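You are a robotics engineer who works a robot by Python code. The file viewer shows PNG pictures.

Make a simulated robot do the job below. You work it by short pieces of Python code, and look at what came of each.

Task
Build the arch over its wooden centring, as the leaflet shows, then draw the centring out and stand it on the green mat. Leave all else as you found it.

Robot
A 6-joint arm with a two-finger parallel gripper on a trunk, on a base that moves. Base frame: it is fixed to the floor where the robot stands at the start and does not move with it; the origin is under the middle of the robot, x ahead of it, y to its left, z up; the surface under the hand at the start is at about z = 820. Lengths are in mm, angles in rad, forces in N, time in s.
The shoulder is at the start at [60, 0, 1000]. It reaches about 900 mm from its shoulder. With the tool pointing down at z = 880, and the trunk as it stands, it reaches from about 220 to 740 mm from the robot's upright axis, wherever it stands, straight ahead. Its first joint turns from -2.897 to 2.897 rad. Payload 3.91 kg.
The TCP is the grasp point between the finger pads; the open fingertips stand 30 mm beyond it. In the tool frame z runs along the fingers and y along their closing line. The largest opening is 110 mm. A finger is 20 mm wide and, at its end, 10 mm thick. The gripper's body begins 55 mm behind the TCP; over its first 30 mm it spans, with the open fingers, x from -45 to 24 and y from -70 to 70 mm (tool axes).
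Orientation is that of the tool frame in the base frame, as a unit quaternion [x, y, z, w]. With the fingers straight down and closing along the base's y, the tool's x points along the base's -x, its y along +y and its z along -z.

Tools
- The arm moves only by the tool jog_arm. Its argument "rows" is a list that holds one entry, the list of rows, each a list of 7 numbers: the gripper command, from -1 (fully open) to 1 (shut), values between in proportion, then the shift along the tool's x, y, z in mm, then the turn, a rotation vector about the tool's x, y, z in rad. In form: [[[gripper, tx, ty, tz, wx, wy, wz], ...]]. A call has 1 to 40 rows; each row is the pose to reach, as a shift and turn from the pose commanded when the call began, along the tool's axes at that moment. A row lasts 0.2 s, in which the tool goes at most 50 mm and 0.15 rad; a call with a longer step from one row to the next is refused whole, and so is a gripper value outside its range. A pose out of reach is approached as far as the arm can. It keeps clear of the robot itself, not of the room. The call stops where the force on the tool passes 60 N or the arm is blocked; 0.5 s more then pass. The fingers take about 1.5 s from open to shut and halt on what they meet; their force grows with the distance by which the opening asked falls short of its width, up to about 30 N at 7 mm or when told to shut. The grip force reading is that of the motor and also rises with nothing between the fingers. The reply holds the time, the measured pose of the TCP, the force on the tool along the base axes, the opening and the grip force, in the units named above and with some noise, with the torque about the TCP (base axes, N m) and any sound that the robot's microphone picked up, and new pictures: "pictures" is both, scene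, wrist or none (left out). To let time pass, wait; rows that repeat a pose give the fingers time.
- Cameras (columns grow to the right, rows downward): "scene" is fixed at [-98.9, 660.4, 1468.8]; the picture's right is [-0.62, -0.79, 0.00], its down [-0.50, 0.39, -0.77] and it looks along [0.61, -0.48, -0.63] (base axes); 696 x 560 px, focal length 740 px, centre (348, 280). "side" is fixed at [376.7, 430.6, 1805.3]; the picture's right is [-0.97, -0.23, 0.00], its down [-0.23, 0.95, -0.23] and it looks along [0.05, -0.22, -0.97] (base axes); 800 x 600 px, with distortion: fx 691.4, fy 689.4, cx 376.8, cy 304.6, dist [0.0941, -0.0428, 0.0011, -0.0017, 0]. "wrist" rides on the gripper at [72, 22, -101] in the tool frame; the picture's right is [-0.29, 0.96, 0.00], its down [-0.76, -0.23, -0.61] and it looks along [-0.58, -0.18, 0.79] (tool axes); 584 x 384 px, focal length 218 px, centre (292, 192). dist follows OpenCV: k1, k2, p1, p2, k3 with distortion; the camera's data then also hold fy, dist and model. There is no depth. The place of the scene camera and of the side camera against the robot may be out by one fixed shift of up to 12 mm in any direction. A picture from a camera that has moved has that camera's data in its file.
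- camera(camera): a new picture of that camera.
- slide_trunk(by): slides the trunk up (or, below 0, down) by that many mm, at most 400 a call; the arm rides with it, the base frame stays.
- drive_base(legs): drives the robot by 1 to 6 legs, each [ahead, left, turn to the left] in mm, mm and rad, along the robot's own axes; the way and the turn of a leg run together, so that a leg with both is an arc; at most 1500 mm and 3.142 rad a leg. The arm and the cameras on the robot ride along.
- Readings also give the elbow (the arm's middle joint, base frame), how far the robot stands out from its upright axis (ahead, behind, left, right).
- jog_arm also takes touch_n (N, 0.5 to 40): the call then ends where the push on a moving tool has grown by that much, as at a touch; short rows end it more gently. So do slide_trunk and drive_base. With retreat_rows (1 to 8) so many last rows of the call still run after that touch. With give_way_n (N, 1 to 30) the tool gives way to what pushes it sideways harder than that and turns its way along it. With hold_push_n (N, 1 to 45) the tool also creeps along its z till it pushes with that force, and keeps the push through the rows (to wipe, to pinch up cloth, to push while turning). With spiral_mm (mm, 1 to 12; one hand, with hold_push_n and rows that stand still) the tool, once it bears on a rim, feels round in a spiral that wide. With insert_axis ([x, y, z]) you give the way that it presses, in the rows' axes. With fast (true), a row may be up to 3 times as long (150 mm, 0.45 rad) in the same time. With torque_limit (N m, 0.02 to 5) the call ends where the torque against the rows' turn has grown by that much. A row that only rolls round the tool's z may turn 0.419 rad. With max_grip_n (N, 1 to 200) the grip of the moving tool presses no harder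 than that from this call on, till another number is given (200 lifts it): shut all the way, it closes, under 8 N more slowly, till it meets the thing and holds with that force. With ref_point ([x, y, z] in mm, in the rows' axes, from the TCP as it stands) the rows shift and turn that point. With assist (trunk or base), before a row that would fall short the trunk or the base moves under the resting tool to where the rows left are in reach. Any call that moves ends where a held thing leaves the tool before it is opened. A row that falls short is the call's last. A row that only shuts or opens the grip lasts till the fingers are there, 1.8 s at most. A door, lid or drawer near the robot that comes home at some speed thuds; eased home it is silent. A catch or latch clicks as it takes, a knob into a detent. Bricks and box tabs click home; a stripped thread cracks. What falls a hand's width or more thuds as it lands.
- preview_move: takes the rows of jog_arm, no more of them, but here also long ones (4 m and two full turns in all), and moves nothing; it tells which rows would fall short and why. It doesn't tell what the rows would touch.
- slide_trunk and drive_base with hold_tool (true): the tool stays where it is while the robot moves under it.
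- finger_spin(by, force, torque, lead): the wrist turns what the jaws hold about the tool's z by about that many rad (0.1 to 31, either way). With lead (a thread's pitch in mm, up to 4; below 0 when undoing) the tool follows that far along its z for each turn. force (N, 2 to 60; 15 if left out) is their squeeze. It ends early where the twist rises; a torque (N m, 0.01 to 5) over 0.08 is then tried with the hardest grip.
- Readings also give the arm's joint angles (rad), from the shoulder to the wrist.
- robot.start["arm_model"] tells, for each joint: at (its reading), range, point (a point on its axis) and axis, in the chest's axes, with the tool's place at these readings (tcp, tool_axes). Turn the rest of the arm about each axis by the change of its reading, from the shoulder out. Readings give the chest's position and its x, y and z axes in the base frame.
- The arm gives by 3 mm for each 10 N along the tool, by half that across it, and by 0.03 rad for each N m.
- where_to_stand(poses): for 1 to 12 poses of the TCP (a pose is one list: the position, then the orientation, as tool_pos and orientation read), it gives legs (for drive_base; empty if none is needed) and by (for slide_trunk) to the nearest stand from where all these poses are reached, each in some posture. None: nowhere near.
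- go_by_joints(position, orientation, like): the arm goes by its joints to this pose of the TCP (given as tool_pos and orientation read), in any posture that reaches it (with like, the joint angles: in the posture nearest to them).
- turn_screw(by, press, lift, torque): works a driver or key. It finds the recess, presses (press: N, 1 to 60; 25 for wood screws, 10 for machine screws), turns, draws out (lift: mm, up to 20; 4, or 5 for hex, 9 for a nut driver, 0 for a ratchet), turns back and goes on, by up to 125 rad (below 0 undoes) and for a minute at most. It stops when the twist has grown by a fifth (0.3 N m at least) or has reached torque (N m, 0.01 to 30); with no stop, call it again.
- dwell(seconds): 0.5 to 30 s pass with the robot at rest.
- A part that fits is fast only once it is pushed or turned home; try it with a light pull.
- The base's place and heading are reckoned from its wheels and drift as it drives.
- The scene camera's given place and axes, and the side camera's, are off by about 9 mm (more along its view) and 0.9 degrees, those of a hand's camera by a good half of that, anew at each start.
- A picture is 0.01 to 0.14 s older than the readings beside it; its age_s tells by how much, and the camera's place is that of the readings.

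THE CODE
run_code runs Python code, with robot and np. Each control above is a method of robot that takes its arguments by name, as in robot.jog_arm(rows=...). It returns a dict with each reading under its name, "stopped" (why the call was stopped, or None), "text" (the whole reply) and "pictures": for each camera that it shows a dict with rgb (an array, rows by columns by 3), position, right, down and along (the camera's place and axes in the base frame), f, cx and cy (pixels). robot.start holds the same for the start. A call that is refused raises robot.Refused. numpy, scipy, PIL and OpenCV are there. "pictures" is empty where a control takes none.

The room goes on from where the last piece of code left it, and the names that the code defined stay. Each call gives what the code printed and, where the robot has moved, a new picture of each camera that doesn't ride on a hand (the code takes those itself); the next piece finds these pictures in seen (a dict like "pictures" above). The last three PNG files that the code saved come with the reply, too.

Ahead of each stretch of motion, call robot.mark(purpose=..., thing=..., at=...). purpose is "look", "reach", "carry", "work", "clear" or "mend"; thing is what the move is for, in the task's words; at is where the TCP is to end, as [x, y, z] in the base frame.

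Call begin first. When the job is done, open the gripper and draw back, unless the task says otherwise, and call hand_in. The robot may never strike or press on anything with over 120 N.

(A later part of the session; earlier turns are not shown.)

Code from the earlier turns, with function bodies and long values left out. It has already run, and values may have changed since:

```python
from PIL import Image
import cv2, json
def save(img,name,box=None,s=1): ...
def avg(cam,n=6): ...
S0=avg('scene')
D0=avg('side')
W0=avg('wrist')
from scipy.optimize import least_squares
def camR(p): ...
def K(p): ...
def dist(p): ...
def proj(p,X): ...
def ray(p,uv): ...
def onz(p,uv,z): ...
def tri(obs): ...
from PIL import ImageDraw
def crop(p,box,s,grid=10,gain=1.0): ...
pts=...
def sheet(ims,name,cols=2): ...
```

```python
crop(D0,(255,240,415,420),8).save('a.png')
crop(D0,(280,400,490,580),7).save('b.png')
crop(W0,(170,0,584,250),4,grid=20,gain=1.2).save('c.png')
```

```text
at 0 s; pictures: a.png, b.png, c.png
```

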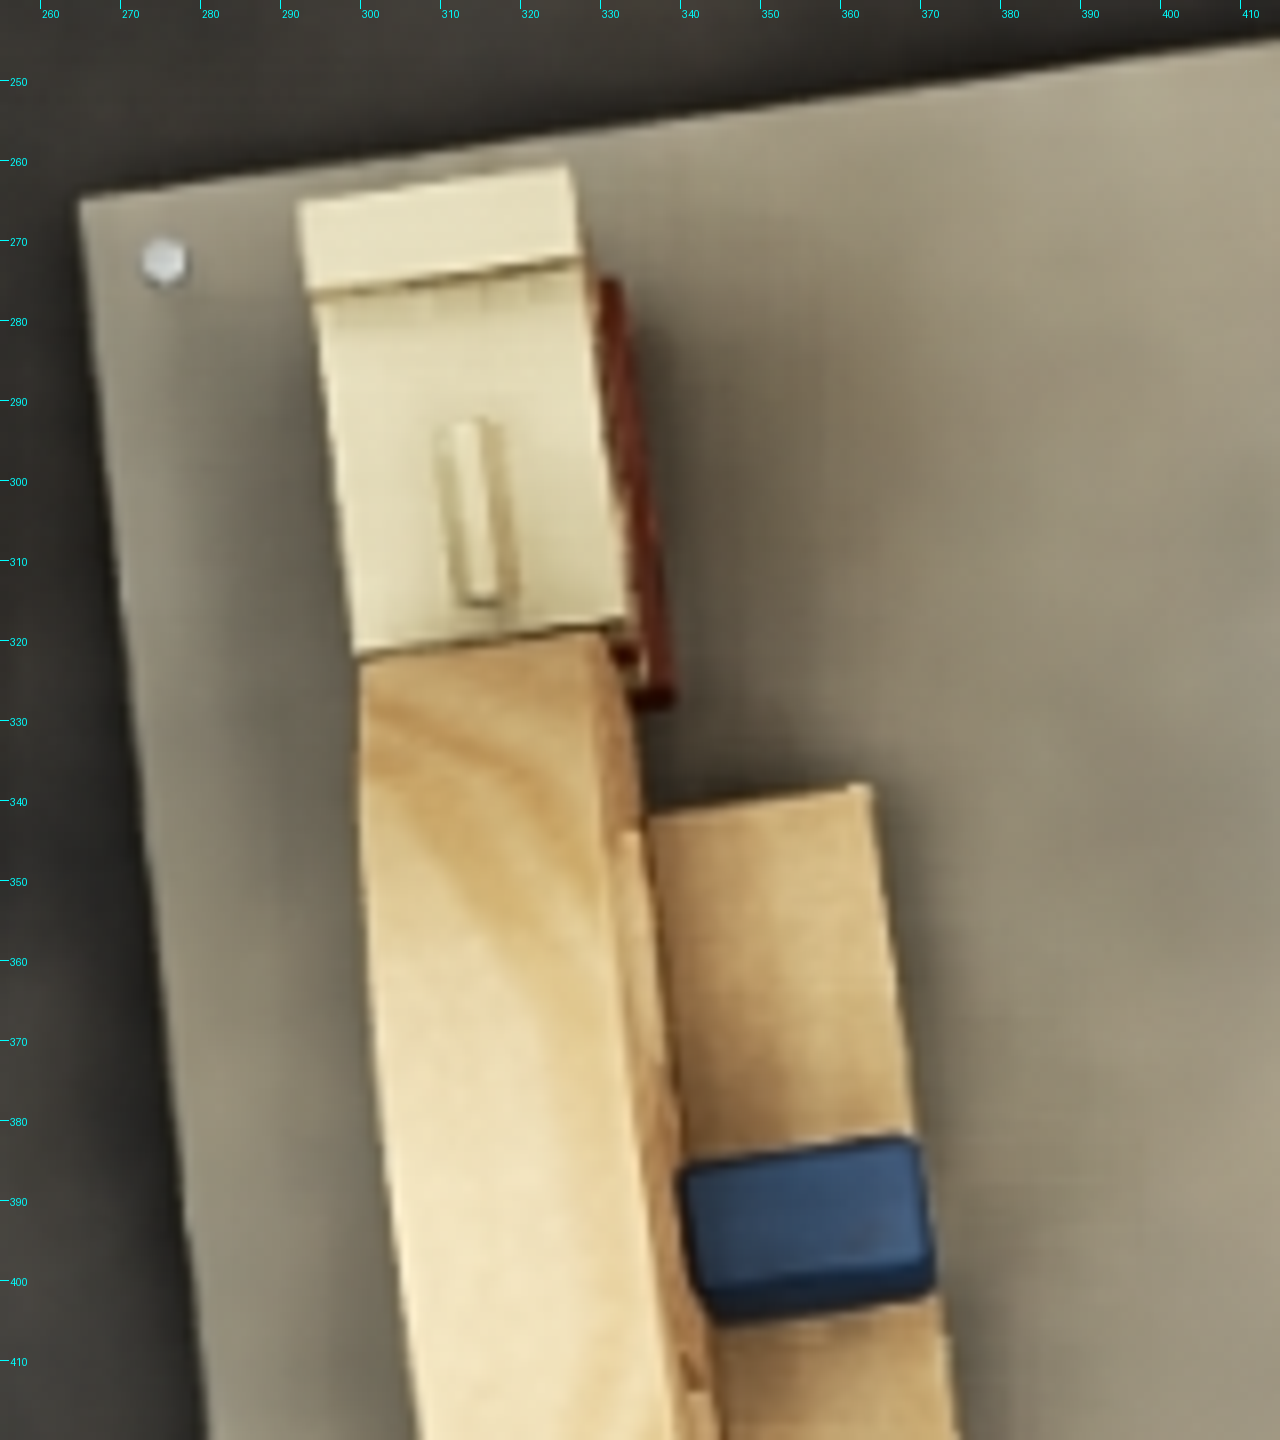

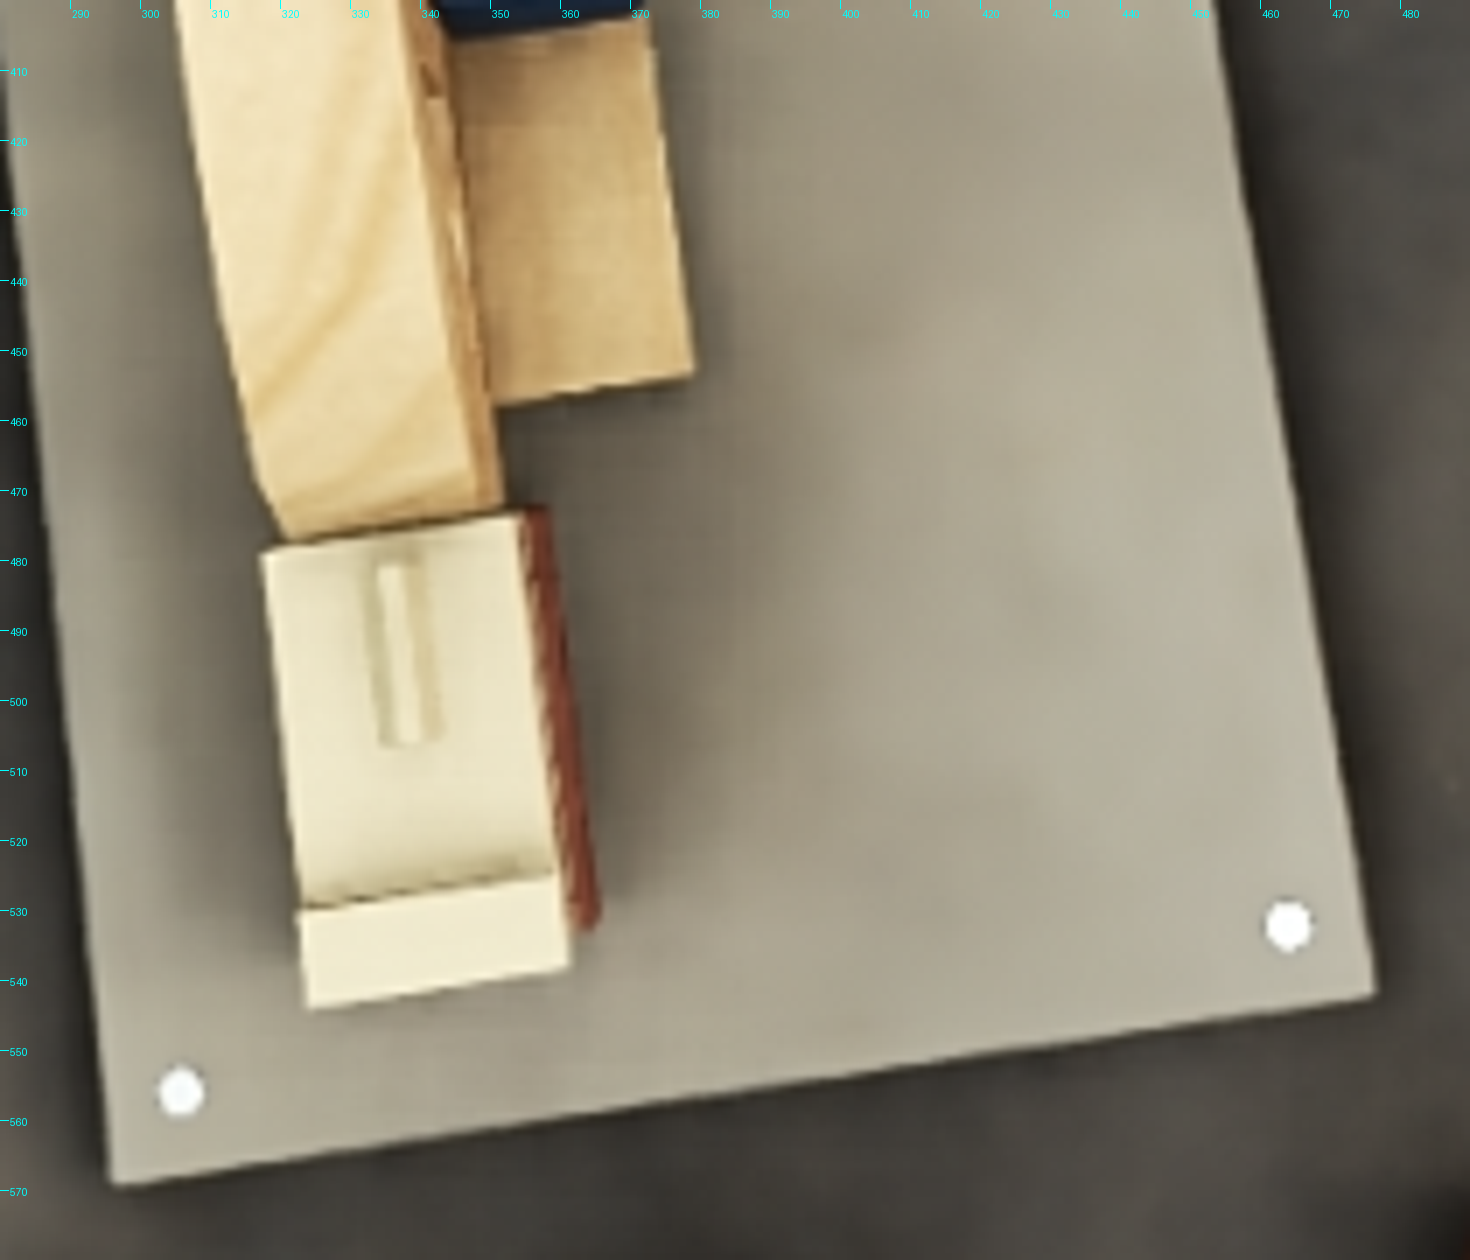

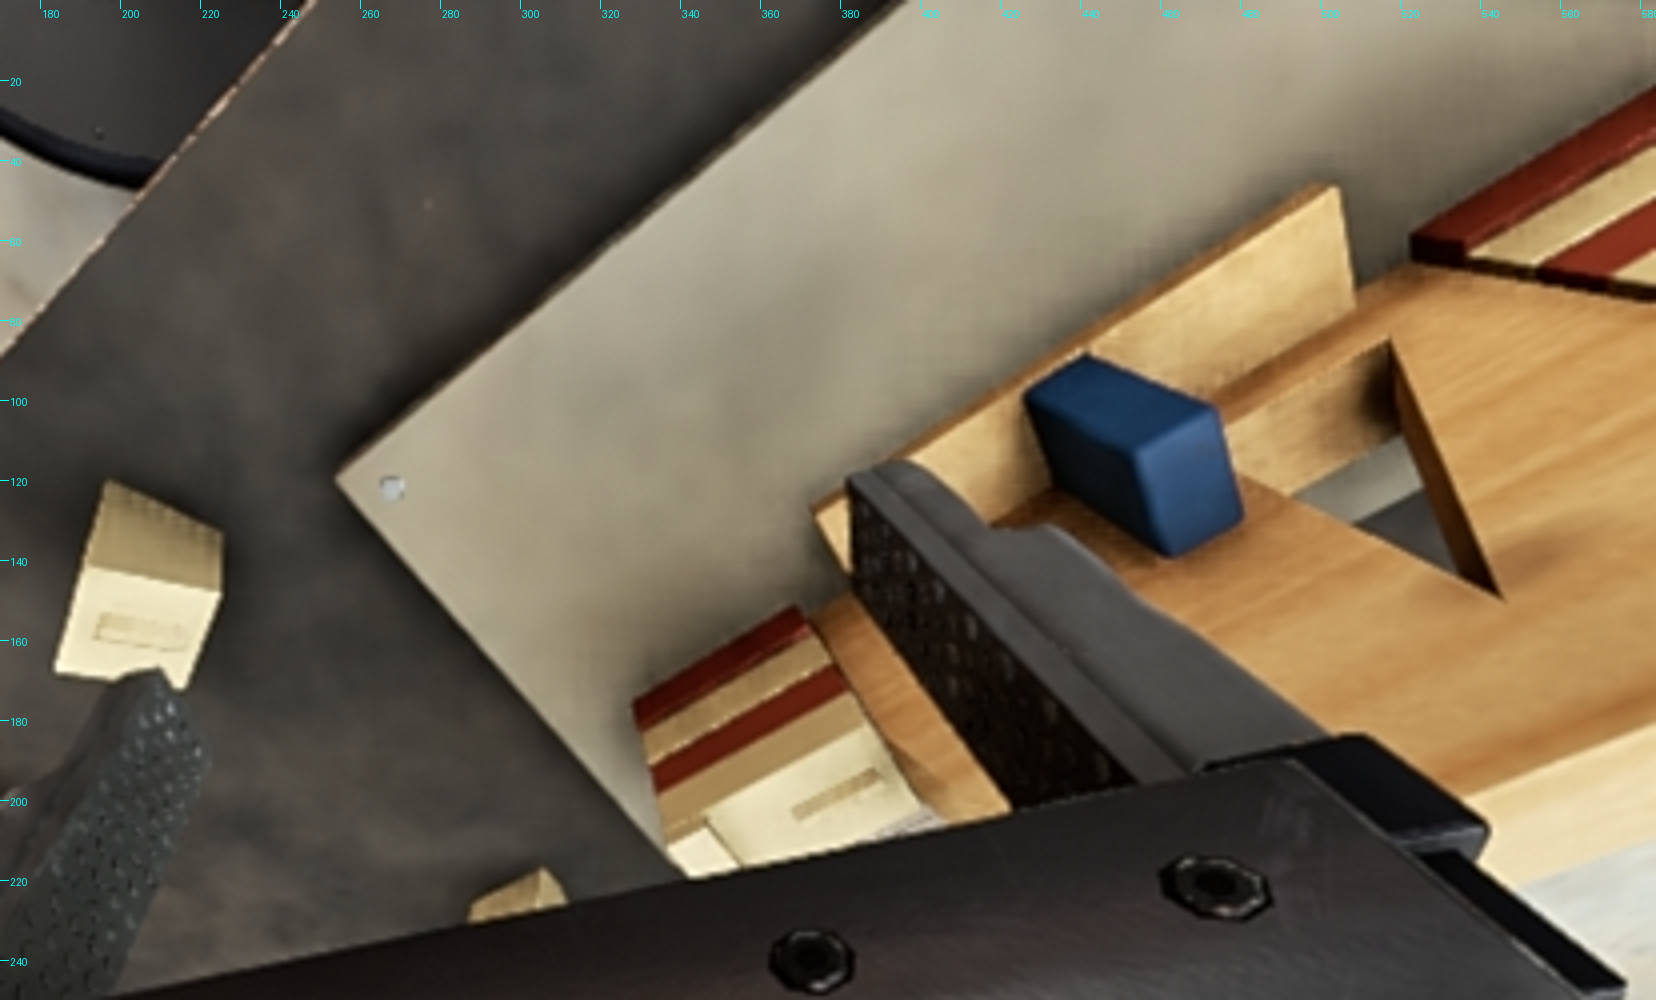

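```python
def Rz(a): c,s=np.cos(a),np.sin(a); return np.array([[c,-s,0],[s,c,0],[0,0,1.]])
def fproj(c,X):
    # c: dict R,pos,f,fy,cx,cy,dist
    Y=(np.atleast_2d(X)-c['pos'])@c['R'].T
    x=Y[:,0]/Y[:,2];y=Y[:,1]/Y[:,2]
    k1,k2,p1,p2,k3=c['dist']
    if k1!=0:
        r2=x*x+y*y;g=1+k1*r2+k2*r2*r2
        x,y=x*g+2*p1*x*y+p2*(r2+2*x*x),y*g+p1*(r2+2*y*y)+2*p2*x*y
    return np.stack([c['f']*x+c['cx'],c['fy']*y+c['cy']],1)
def mkcam(p,R=None,pos=None):
    return dict(R=camR(p) if R is None else R,pos=np.array(p['position'],float) if pos is None else pos,f=p['f'],fy=p.get('fy',p['f']),cx=p['cx'],cy=p['cy'],dist=dist(p))
def asp(c): return dict(position=c['pos'],right=c['R'][0],down=c['R'][1],along=c['R'][2],f=c['f'],fy=c['fy'],cx=c['cx'],cy=c['cy'],dist=c['dist'])
# parameters: name -> [value, prior mean, prior sigma]
PR={}
def par(n,v,s=1e3): PR[n]=[float(v),float(v),float(s)]
for c,sp,sr in (('scene',7,0.01),('side',7,0.01),('wrist',3,0.006)):
    for i in range(3): par(f'{c}_t{i}',0,sp); par(f'{c}_r{i}',0,sr)
for n,v in dict(ax=459,ay=355,psi=.372,zb=834,bx0=-180,bx1=58,bl=208,si=14,sz=1,T=45,Ri=98,Ro=175,zs=914,Rl=160,zl=922).items(): par(n,v)
par('zt',820,3);par('sz',1,0.5)
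VIEW={'S0':dict(p=S0,kind='scene'),'D0':dict(p=D0,kind='side'),'W0':dict(p=W0,kind='wrist',base=0)}
def getcam(q,v):
    V=VIEW[v];p=V['p'];k=V['kind']
    if 'R0' not in V: V['R0']=camR(p)
    R0=V['R0']
    t=np.array([q[f'{k}_t{i}'] for i in range(3)]);r=np.array([q[f'{k}_r{i}'] for i in range(3)])
    R=cv2.Rodrigues(r)[0]@R0; pos=p['position']+R0.T@t
    if k=='wrist' and V.get('base',0)>0:
        Rb,tb=baseT(q,V['base']); R=R@Rb.T; pos=Rb@pos+tb
    return mkcam(p,R,pos)
def A2W(q,X): return np.atleast_2d(np.array(X,float))@Rz(q['psi']).T+np.array([q['ax'],q['ay'],0])
def stone_local(q,s):
    Ri=q.get(s+'_Ri',q['Ri']);L=q[s+'_L'];a=q[s+'_a'];T=q['T']
    pr=[(0,0),(L,0),((Ri+L)*np.cos(a)-Ri,(Ri+L)*np.sin(a)),(Ri*np.cos(a)-Ri,Ri*np.sin(a))]
    return np.array([[x,sg*T/2,z] for sg in (1,-1) for x,z in pr])
def stone_w(q,s): return stone_local(q,s)@Rz(q[s+'_yaw']).T+np.array([q[s+'_x'],q[s+'_y'],q['zt']])
for s,(x,y,yaw,L) in dict(rA=(480,-130,-0.2,60),cA=(635,60,1.8,45),cB=(420,40,-2.2,45),rB=(610,590,0.5,60),rC=(350,620,-2.5,60)).items():
    par(s+'_x',x);par(s+'_y',y);par(s+'_yaw',yaw);par(s+'_L',L);par(s+'_a',np.pi/7,0.1)
OBS=[]
def ob(v,f,uv,w=1): OBS.append((v,f,np.array(uv,float),w))
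def cr(box,s,off=(0,0)): return lambda x,y:(box[0]+(x-off[0])/s,box[1]+(y-off[1])/s)
def AP(f): return lambda q:A2W(q,f(q))[0]
def SP(s,i): return lambda q:stone_w(q,s)[i]
d1=cr((255,240),8);d2=cr((280,400),7);w1=cr((170,0),4);s1=cr((100,180),5);s2=cr((0,420),8);s0=cr((0,0),2.4)
brd=lambda far,left:AP(lambda q:[q['bx1'] if far else q['bx0'],q['bl']*left,q['zb']])
scr=lambda far,left:AP(lambda q:[q['bx1']-q['si'] if far else q['bx0']+q['si'],(q['bl']-q['si'])*left,q['zb']+q['sz']])
pier=lambda far,left,r,z:AP(lambda q:[q['T']/2*(1 if far else -1),q[r]*left,q[z]])
ob('D0',brd(1,-1),d1(79,200));ob('D0',scr(1,-1),d1(164,260));ob('D0',brd(1,1),d2(111,1187));ob('D0',scr(1,1),d2(181,1091));ob('D0',brd(0,1),d2(1378,995));ob('D0',scr(0,1),d2(1288,925))
ob('D0',pier(1,-1,'Ro','zl'),d1(298,203));ob('D0',pier(0,-1,'Ro','zl'),d1(569,165));ob('D0',pier(1,-1,'Rl','zl'),d1(307,293));ob('D0',pier(0,-1,'Rl','zl'),d1(581,255));ob('D0',pier(1,-1,'Ri','zs'),d1(353,655));ob('D0',pier(0,-1,'Ri','zs'),d1(629,617))
ob('D0',pier(1,1,'Ro','zl'),d2(307,1010));ob('D0',pier(0,1,'Ro','zl'),d2(571,966));ob('D0',pier(1,1,'Rl','zl'),d2(297,912));ob('D0',pier(0,1,'Rl','zl'),d2(559,873));ob('D0',pier(1,1,'Ri','zs'),d2(261,552));ob('D0',pier(0,1,'Ri','zs'),d2(518,513))
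ob('S0',brd(1,1),s2(749,270));ob('S0',scr(1,1),s2(904,231));ob('S0',scr(0,1),s0(664,1294),.7);ob('S0',scr(0,-1),s0(1075,731),.7);ob('S0',brd(0,-1),s0(1111,726),.7)
ob('S0',pier(1,1,'Ro','zl'),s1(165,1068));ob('S0',pier(0,1,'Ro','zl'),s1(343,1158));ob('S0',pier(1,1,'Rl','zl'),s1(220,1015));ob('S0',pier(0,1,'Rl','zl'),s1(394,1103));ob('S0',pier(1,1,'Ri','zs'),s1(428,861));ob('S0',pier(0,1,'Ri','zs'),s1(590,938))
ob('S0',pier(1,-1,'Ro','zl'),s1(1120,186));ob('S0',pier(0,-1,'Ro','zl'),s1(1263,236));ob('S0',pier(1,-1,'Rl','zl'),s1(1082,215));ob('S0',pier(0,-1,'Rl','zl'),s1(1232,266));ob('S0',pier(0,-1,'Ri','zs'),s1(1106,420))
ob('W0',brd(0,-1),w1(334,479));ob('W0',scr(0,-1),w1(392,488));ob('W0',pier(0,-1,'Ro','zl'),w1(666,846));ob('W0',pier(0,-1,'Rl','zl'),w1(706,824));ob('W0',pier(0,-1,'Ri','zs'),w1(868,720))
# stones: idx 0..3 on +y side (A inner-bottom,B outer-bottom,C outer-top,D inner-top), 4..7 on -y side
a=cr((470,150),8);ob('S0',SP('rA',0),a(293,553));ob('S0',SP('rA',1),a(102,404));ob('S0',SP('rA',3),a(354,392));ob('S0',SP('rA',7),a(538,325));ob('S0',SP('rA',6),a(374,80));ob('S0',SP('rA',4),a(472,489),.5)
a=cr((340,40),8);ob('D0',SP('rA',0),a(378,553));ob('D0',SP('rA',1),a(95,445),.5);ob('D0',SP('rA',2),a(158,284));ob('D0',SP('rA',3),a(425,459));ob('D0',SP('rA',7),a(517,259));ob('D0',SP('rA',6),a(250,77))
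a=cr((460,225),8,(640,0));ob('S0',SP('cB',4),a(833,520));ob('S0',SP('cB',5),a(1101,539));ob('S0',SP('cB',6),a(1066,245));ob('S0',SP('cB',7),a(803,322));ob('S0',SP('cB',3),a(792,163));ob('S0',SP('cB',2),a(1052,82))
ob('W0',SP('cB',5),w1(106,479));ob('W0',SP('cB',4),w1(224,533));ob('W0',SP('cB',7),w1(221,593));ob('W0',SP('cB',6),w1(86,566));ob('W0',SP('cB',2),w1(54,671))
a=cr((300,175),8,(0,640));ob('S0',SP('cA',6),a(200,773));ob('S0',SP('cA',2),a(402,846));ob('S0',SP('cA',3),a(520,826));ob('S0',SP('cA',0),a(492,1042))
a=cr((220,165),8,(640,0));ob('D0',SP('cA',7),a(812,160));ob('D0',SP('cA',3),a(1064,137));ob('D0',SP('cA',2),a(1062,311));ob('D0',SP('cA',6),a(807,334));ob('D0',SP('cA',5),a(876,524));ob('D0',SP('cA',1),a(1118,501))
a=cr((0,315),8,(640,640));ob('S0',SP('rB',7),a(903,877));ob('S0',SP('rB',3),a(687,1081));ob('S0',SP('rB',0),a(715,1262),.5);ob('S0',SP('rB',4),a(927,1056),.5)
a=cr((105,520),8,(0,640));ob('D0',SP('rB',6),a(79,904));ob('D0',SP('rB',2),a(133,1205));ob('D0',SP('rB',3),a(535,1067));ob('D0',SP('rB',7),a(483,773))
ob('S0',SP('rC',3),s2(768,599));ob('S0',SP('rC',2),s2(1087,648));ob('S0',SP('rC',6),s2(829,963));ob('S0',SP('rC',7),s2(507,900));ob('S0',SP('rC',1),s2(1293,1020))
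ob('D0',SP('rC',1),(877/2.2,1291/2.2),.5)
def cur(): return {k:v[0] for k,v in PR.items()}
def solve_pts(free=None):
    names=list(PR) if free is None else free
    q=cur()
    def res(x):
        q.update(zip(names,x)); cams={v:getcam(q,v) for v in set(o[0] for o in OBS)}
        r=[(fproj(cams[v],f(q))[0]-uv)*w/0.4 for v,f,uv,w in OBS]
        return np.concatenate(r+[[(q[n]-PR[n][1])/PR[n][2] for n in names]])
    s=least_squares(res,[PR[n][0] for n in names],x_scale='jac',loss='soft_l1',f_scale=2)
    for n,x in zip(names,s.x): PR[n][0]=x
    cov=np.linalg.pinv(s.jac.T@s.jac)
    r=res(s.x)[:2*len(OBS)].reshape(-1,2)*0.4
    print('rms',np.sqrt((r**2).mean()),[(i,OBS[i][0],r[i].round(1)) for i in np.where(np.abs(r).max(1)>0.8)[0]])
    print(', '.join(f'{n}={x:.3f}±{np.sqrt(cov[i,i]):.3f}' for i,(n,x) in enumerate(zip(names,s.x))))
solve_pts()
```

```text
rms 0.23077296041830925 [(np.int64(29), 'S0', array([-1.1, -0.1]))]
scene_t0=-6.586±4.256, scene_r0=0.002±0.002, scene_t1=4.114±2.986, scene_r1=0.002±0.004, scene_t2=-8.468±5.098, scene_r2=-0.006±0.003, side_t0=3.805±3.997, side_r0=0.003±0.002, side_t1=3.390±3.368, side_r1=0.001±0.003, side_t2=2.130±5.267, side_r2=-0.005±0.005, wrist_t0=-1.717±2.870, wrist_r0=0.002±0.005, wrist_t1=0.044±2.552, wrist_r1=-0.002±0.005, wrist_t2=3.378±2.673, wrist_r2=0.003±0.004, ax=457.556±3.365, ay=362.985±3.131, psi=0.370±0.005, zb=837.081±2.903, bx0=-168.630±1.158, bx1=69.705±0.649, bl=208.635±1.399, si=14.475±0.237, sz=1.215±0.411, T=44.614±0.332, Ri=99.896±0.695, Ro=175.498±1.186, zs=917.103±2.590, Rl=159.883±1.081, zl=925.306±2.556, zt=822.807±2.919, rA_x=478.700±3.915, rA_y=-117.217±4.203, rA_yaw=-0.160±0.008, rA_L=59.345±0.581, rA_a=0.438±0.005, cA_x=630.458±4.097, cA_y=93.977±3.643, cA_yaw=1.902±0.009, cA_L=44.859±0.638, cA_a=0.437±0.004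, cB_x=402.596±3.435, cB_y=38.866±3.531, cB_yaw=-2.349±0.008, cB_L=44.969±0.463, cB_a=0.439±0.004, rB_x=613.789±4.268, rB_y=601.458±3.956, rB_yaw=0.511±0.008, rB_L=59.401±0.599, rB_a=0.429±0.010, rC_x=357.274±3.676, rC_y=620.531±3.774, rC_yaw=-2.695±0.007, rC_L=59.129±0.672, rC_a=0.438±0.004
at 0 s; pictures: none, as the robot has not moved
```

```python
q=cur()
def W2A(q,X): return (np.atleast_2d(np.array(X,float))-np.array([q['ax'],q['ay'],0]))@Rz(q['psi'])
def rect(v,plane_fn,ur,vr,s=5,grid=10,gain=1,q=None):
    q=q or cur();c=getcam(q,v)
    us=np.arange(ur[0],ur[1],np.sign(ur[1]-ur[0])/s);vs=np.arange(vr[0],vr[1],np.sign(vr[1]-vr[0])/s)
    U,V=np.meshgrid(us,vs); X=plane_fn(U.ravel(),V.ravel())
    uv=fproj(c,X)-0.5
    im=cv2.remap(VIEW[v]['p']['rgb'].astype(np.float32),uv[:,0].reshape(U.shape).astype(np.float32),uv[:,1].reshape(U.shape).astype(np.float32),cv2.INTER_CUBIC)
    im=Image.fromarray(np.clip(im*gain,0,255).astype(np.uint8));d=ImageDraw.Draw(im)
    for u in range(int(min(ur))//grid*grid,int(max(ur)),grid):
        x=abs(u-ur[0])*s
        if min(ur)<=u:
            d.text((x+2,2),str(u),fill=(0,255,255))
            for w in range(int(min(vr))//grid*grid,int(max(vr)),grid):
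                y=abs(w-vr[0])*s; d.ellipse([x-1,y-1,x+1,y+1],fill=(0,255,255))
    for w in range(int(min(vr))//grid*grid,int(max(vr)),grid): d.text((2,abs(w-vr[0])*s),str(w),fill=(0,255,255))
    return im
cS=asp(getcam(q,'S0'));cD=asp(getcam(q,'D0'));cW=asp(getcam(q,'W0'))
def T_(o): 
    X,e=tri(o); return W2A(q,X)[0],e
print('foot R',T_([(cS,s1(1190,732)),(cD,d1(871,784)),(cW,w1(812,513))]))
print('foot L',T_([(cS,s1(818,1162)),(cD,d2(694,372)),(cW,w1(1338,187))]))
print('hole L top',T_([(cS,s1(773,517)),(cW,w1(1505,600))]))
print('hole L out',T_([(cS,s1(675,1014)),(cW,w1(1390,337))]))
print('handle top near L',T_([(cS,s1(975,760)),(cD,d1(930,1260)),(cW,w1(1215,405))]))
print('handle top near R',T_([(cS,s1(1024,705)),(cD,d1(918,1133)),(cW,w1(1135,452))]))
print('handle top far R',T_([(cS,s1(886,646)),(cD,d1(677,1163)),(cW,w1(1168,560))]))
print('handle top far L',T_([(cS,s1(834,693)),(cD,d1(690,1290)),(cW,w1(1246,518))]))
for z in (875,880,885,890,895):
    a,b=onz(cS,s2(441,321),z),onz(cS,s2(163,611),z);print(z,a,b,np.linalg.norm(a-b))
a,b=onz(cS,s2(487,665),q['zt']),onz(cS,s2(222,925),q['zt']);print(a,b,np.linalg.norm(a-b))
rect('S0',lambda U,V:A2W(q,np.stack([U*0-19,U,V+q['zs']],1)),(130,-130),(120,-90),6).save('a.png')
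rect('D0',lambda U,V:A2W(q,np.stack([V,U,U*0+q['zt']],1)),(450,-620),(450,-700),1.3,grid=50).save('b.png')
```

```text
foot R (array([-57.67, -79.81, 846.56]), [[0.5, 0.1], [-0.3, 0.1], [0.2, 0.0]])
foot L (array([-57.21,  79.35, 848.17]), [[-0.7, -0.9], [-0.1, 0.2], [-0.6, -1.0]])
hole L top (array([-17.26,  22.4 , 973.28]), [[-0.5, -0.8], [-0.5, -1.0]])
hole L out (array([-16.84,  74.05, 868.23]), [[-0.7, -0.8], [-0.5, -0.9]])
handle top near L (array([-56.68,  10.2 , 911.16]), [[-0.3, -0.5], [-0.1, 0.1], [-0.3, -0.6]])
handle top near R (array([-57.24,  -9.63, 912.21]), [[0.1, -0.6], [-0.3, 0.4], [-0.4, -0.5]])
handle top far R (array([-18.84, -10.29, 912.16]), [[-0.3, -0.5], [0.2, 0.4], [-0.6, -0.2]])
handle top far L (array([-18.63,   9.74, 912.64]), [[-0.3, -0.0], [0.3, 0.0], [-0.3, 0.2]])
875 [430.43 620.69 875.  ] [410.5  661.98 875.  ] 45.84982427650053
880 [425.97 621.12 880.  ] [406.2  662.06 880.  ] 45.465161086843906
885 [421.5  621.54 885.  ] [401.9  662.14 885.  ] 45.08049789718727
890 [417.03 621.97 890.  ] [397.6  662.22 890.  ] 44.6958347075308
895 [412.57 622.39 895.  ] [393.3 662.3 895. ] 44.311171517874286
[421.85 631.84 822.81] [406.57 671.18 822.81] 42.208205047613376
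at 0 s; pictures: a.png, b.png
```

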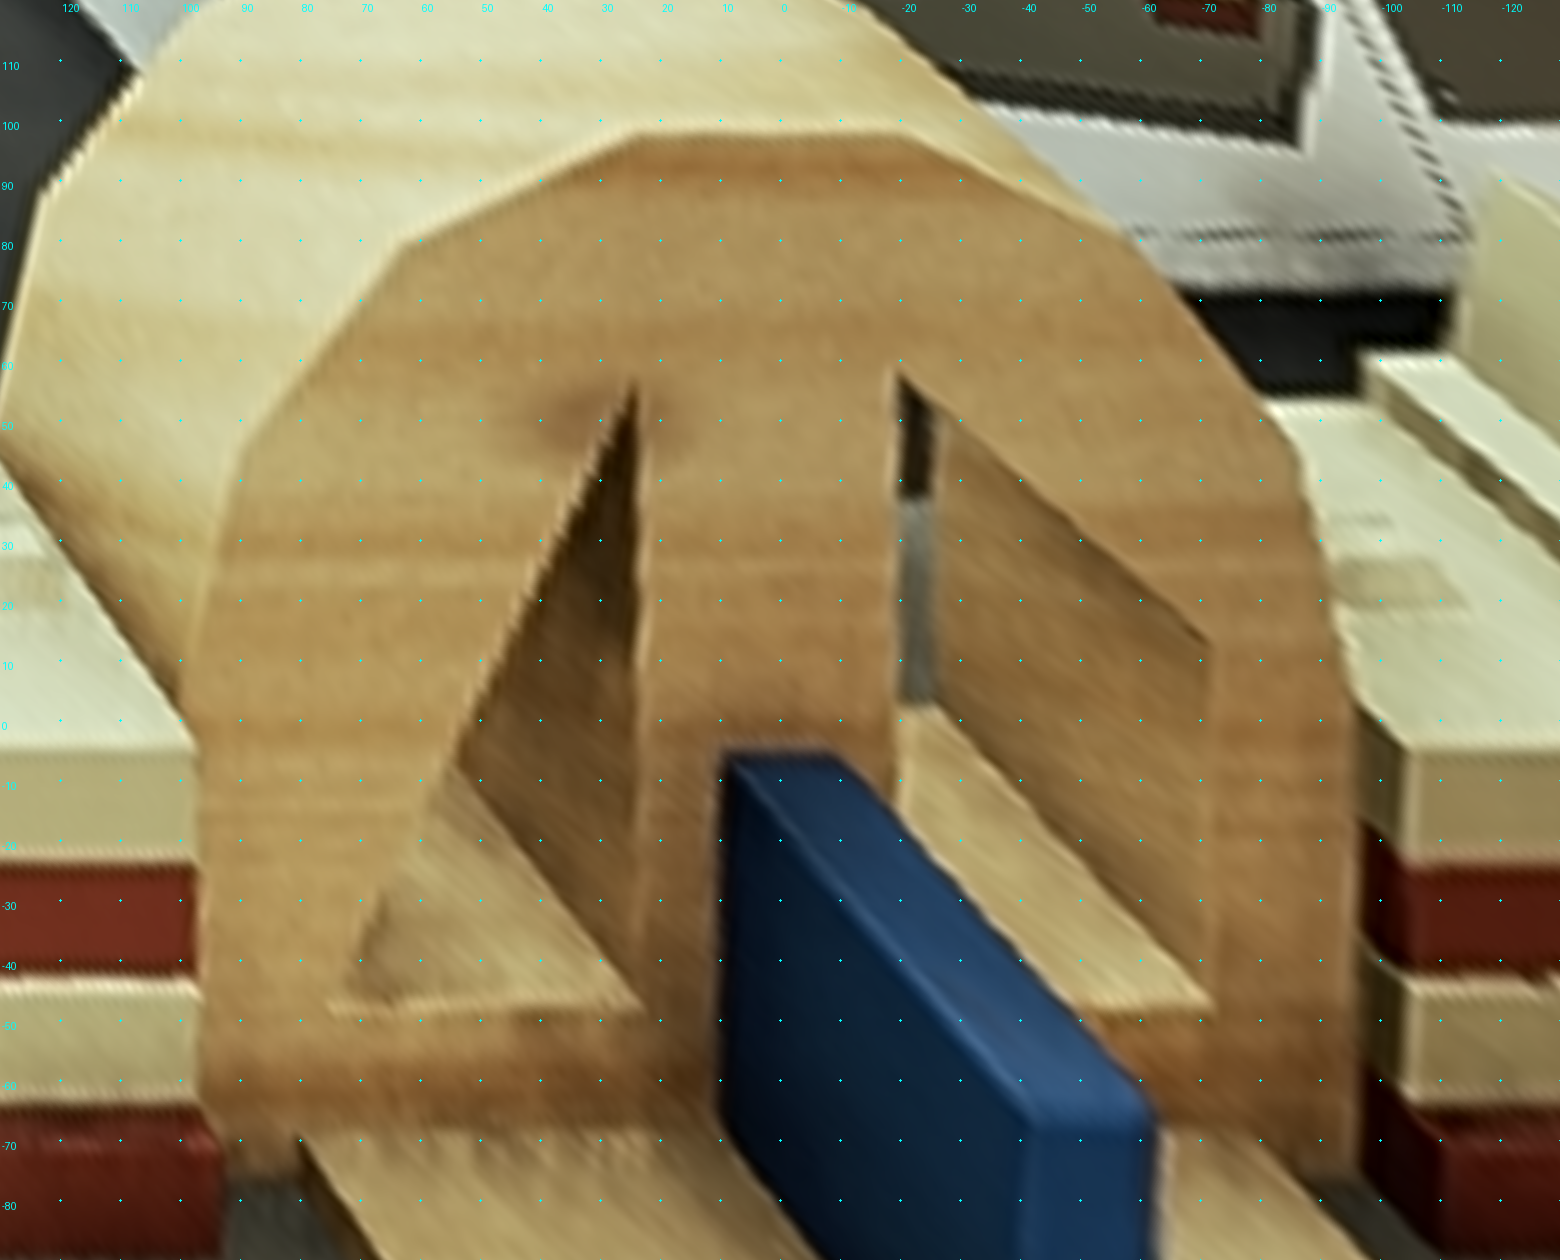

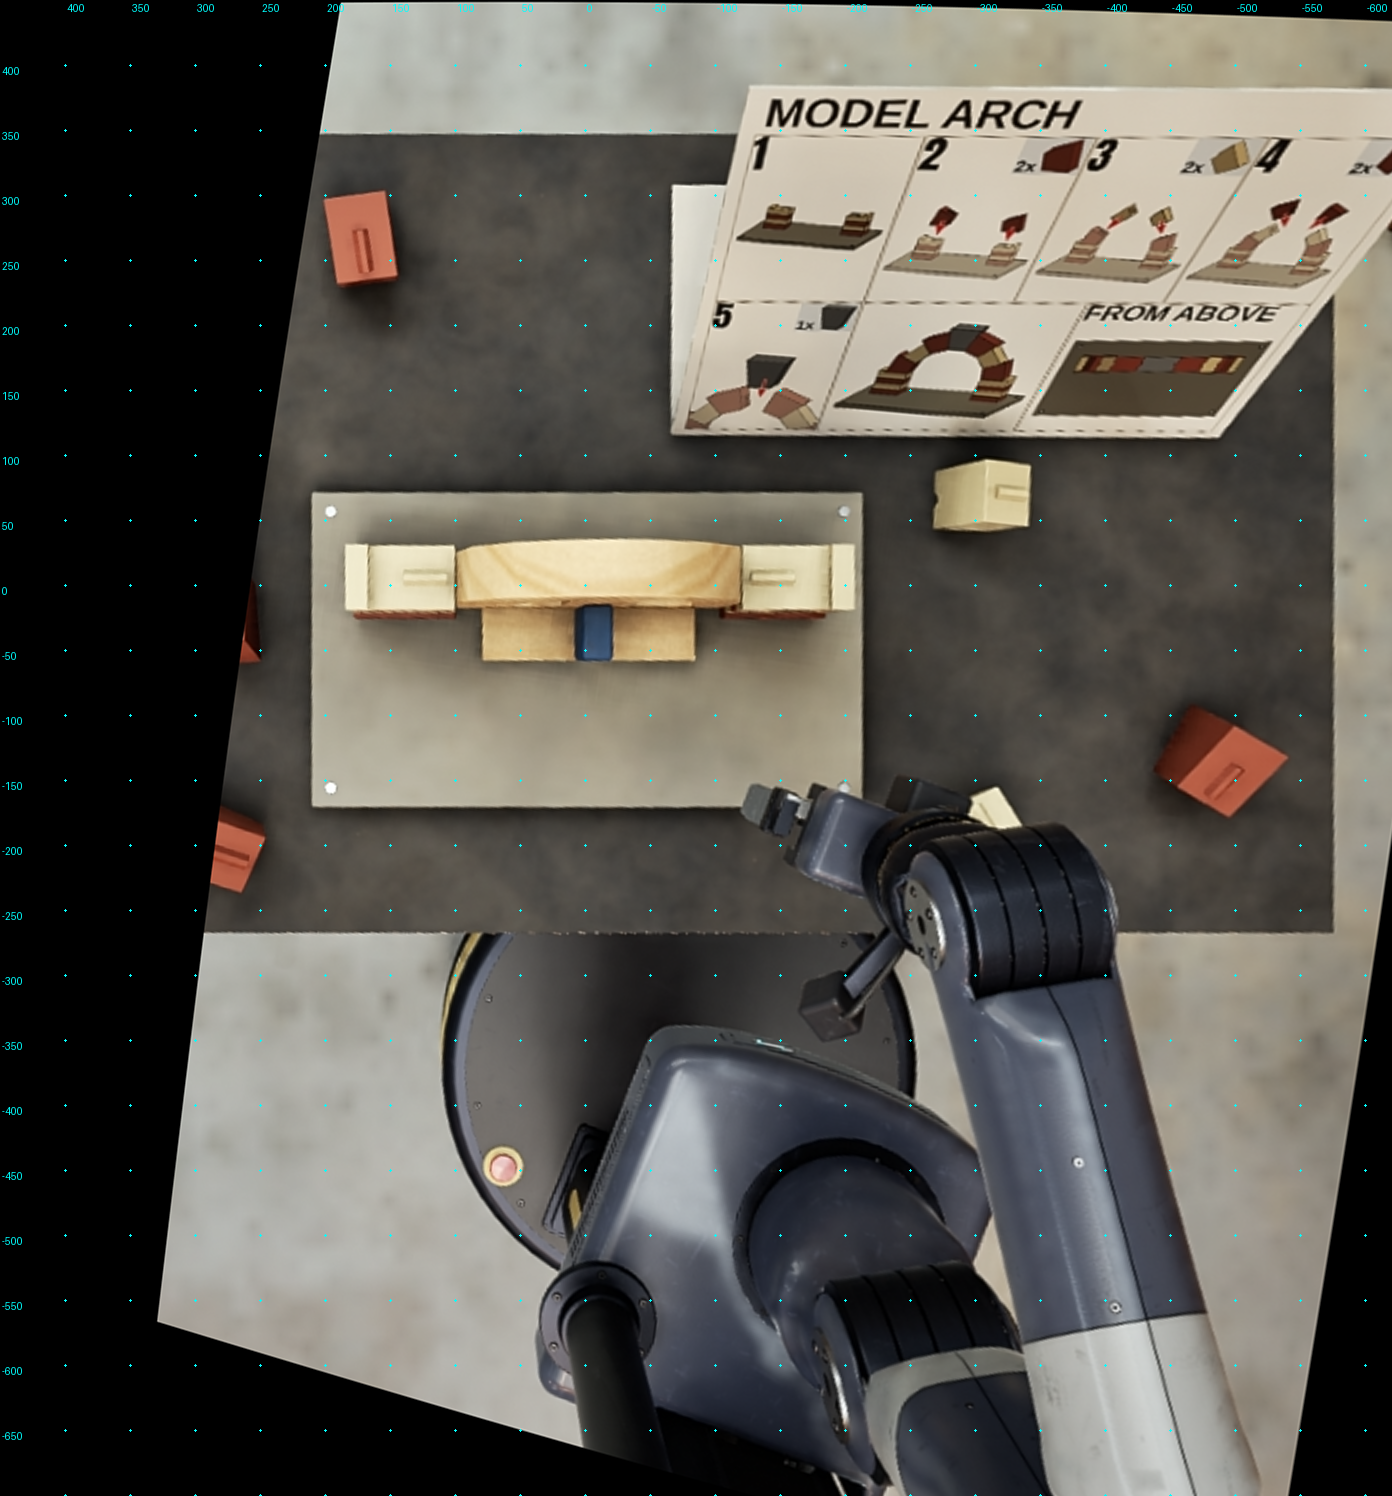

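```python
for z in (700,750,800,835):
    print(z,[onz(cD,np.array(uv)/2.2,z)[:2].round() for uv in [(1222,650),(1228,710),(1255,738),(1235,520),(1290,375)]],[onz(cS,np.array(uv)/2.4,z)[:2].round() for uv in [(1350,1130),(1375,1050),(1450,950),(1600,840)]])
crop(D0,(480,130,800,460),4,grid=20).save('a.png')
crop(S0,(380,40,540,250),7).save('b.png')
crop(D0,(395,180,560,320),8).save('c.png')
for i in range(3):
    r=robot.camera(camera='wrist');print(r.keys(), {k:v for k,v in r['pictures']['wrist'].items() if k!='rgb'})
```

```text
700 [array([153., 102.]), array([141., 146.]), array([119., 162.]), array([161.,  -1.]), array([ 141., -126.])] [array([175., 116.]), array([201.,  64.]), array([220., -27.]), array([ 217., -172.])]
750 [array([163., 117.]), array([152., 159.]), array([130., 174.]), array([171.,  19.]), array([ 152., -101.])] [array([157., 152.]), array([181., 104.]), array([199.,  19.]), array([ 197., -117.])]
800 [array([173., 132.]), array([162., 172.]), array([142., 186.]), array([181.,  39.]), array([162., -75.])] [array([139., 188.]), array([161., 143.]), array([178.,  64.]), array([176., -62.])]
835 [array([180., 142.]), array([169., 181.]), array([150., 195.]), array([187.,  52.]), array([169., -58.])] [array([127., 213.]), array([148., 171.]), array([163.,  96.]), array([161., -24.])]
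dict_keys(['stopped', 'text', 'taken', 'pictures']) {'position': array([ 286.3,  193.8, 1149.1]), 'right': array([ 0.29,  0.96, -0.  ]), 'down': array([ 0.76, -0.23,  0.61]), 'along': array([ 0.58, -0.18, -0.79]), 'f': 218.2, 'cx': 292.0, 'cy': 192.0, 'age_s': 0.043}
dict_keys(['stopped', 'text', 'taken', 'pictures']) {'position': array([ 286.3,  193.8, 1149.1]), 'right': array([ 0.29,  0.96, -0.  ]), 'down': array([ 0.76, -0.23,  0.61]), 'along': array([ 0.58, -0.18, -0.79]), 'f': 218.2, 'cx': 292.0, 'cy': 192.0, 'age_s': 0.043}
dict_keys(['stopped', 'text', 'taken', 'pictures']) {'position': array([ 286.3,  193.8, 1149.1]), 'right': array([ 0.29,  0.96, -0.  ]), 'down': array([ 0.76, -0.23,  0.61]), 'along': array([ 0.58, -0.18, -0.79]), 'f': 218.2, 'cx': 292.0, 'cy': 192.0, 'age_s': 0.043}
at 0 s; pictures: a.png, b.png, c.png
```

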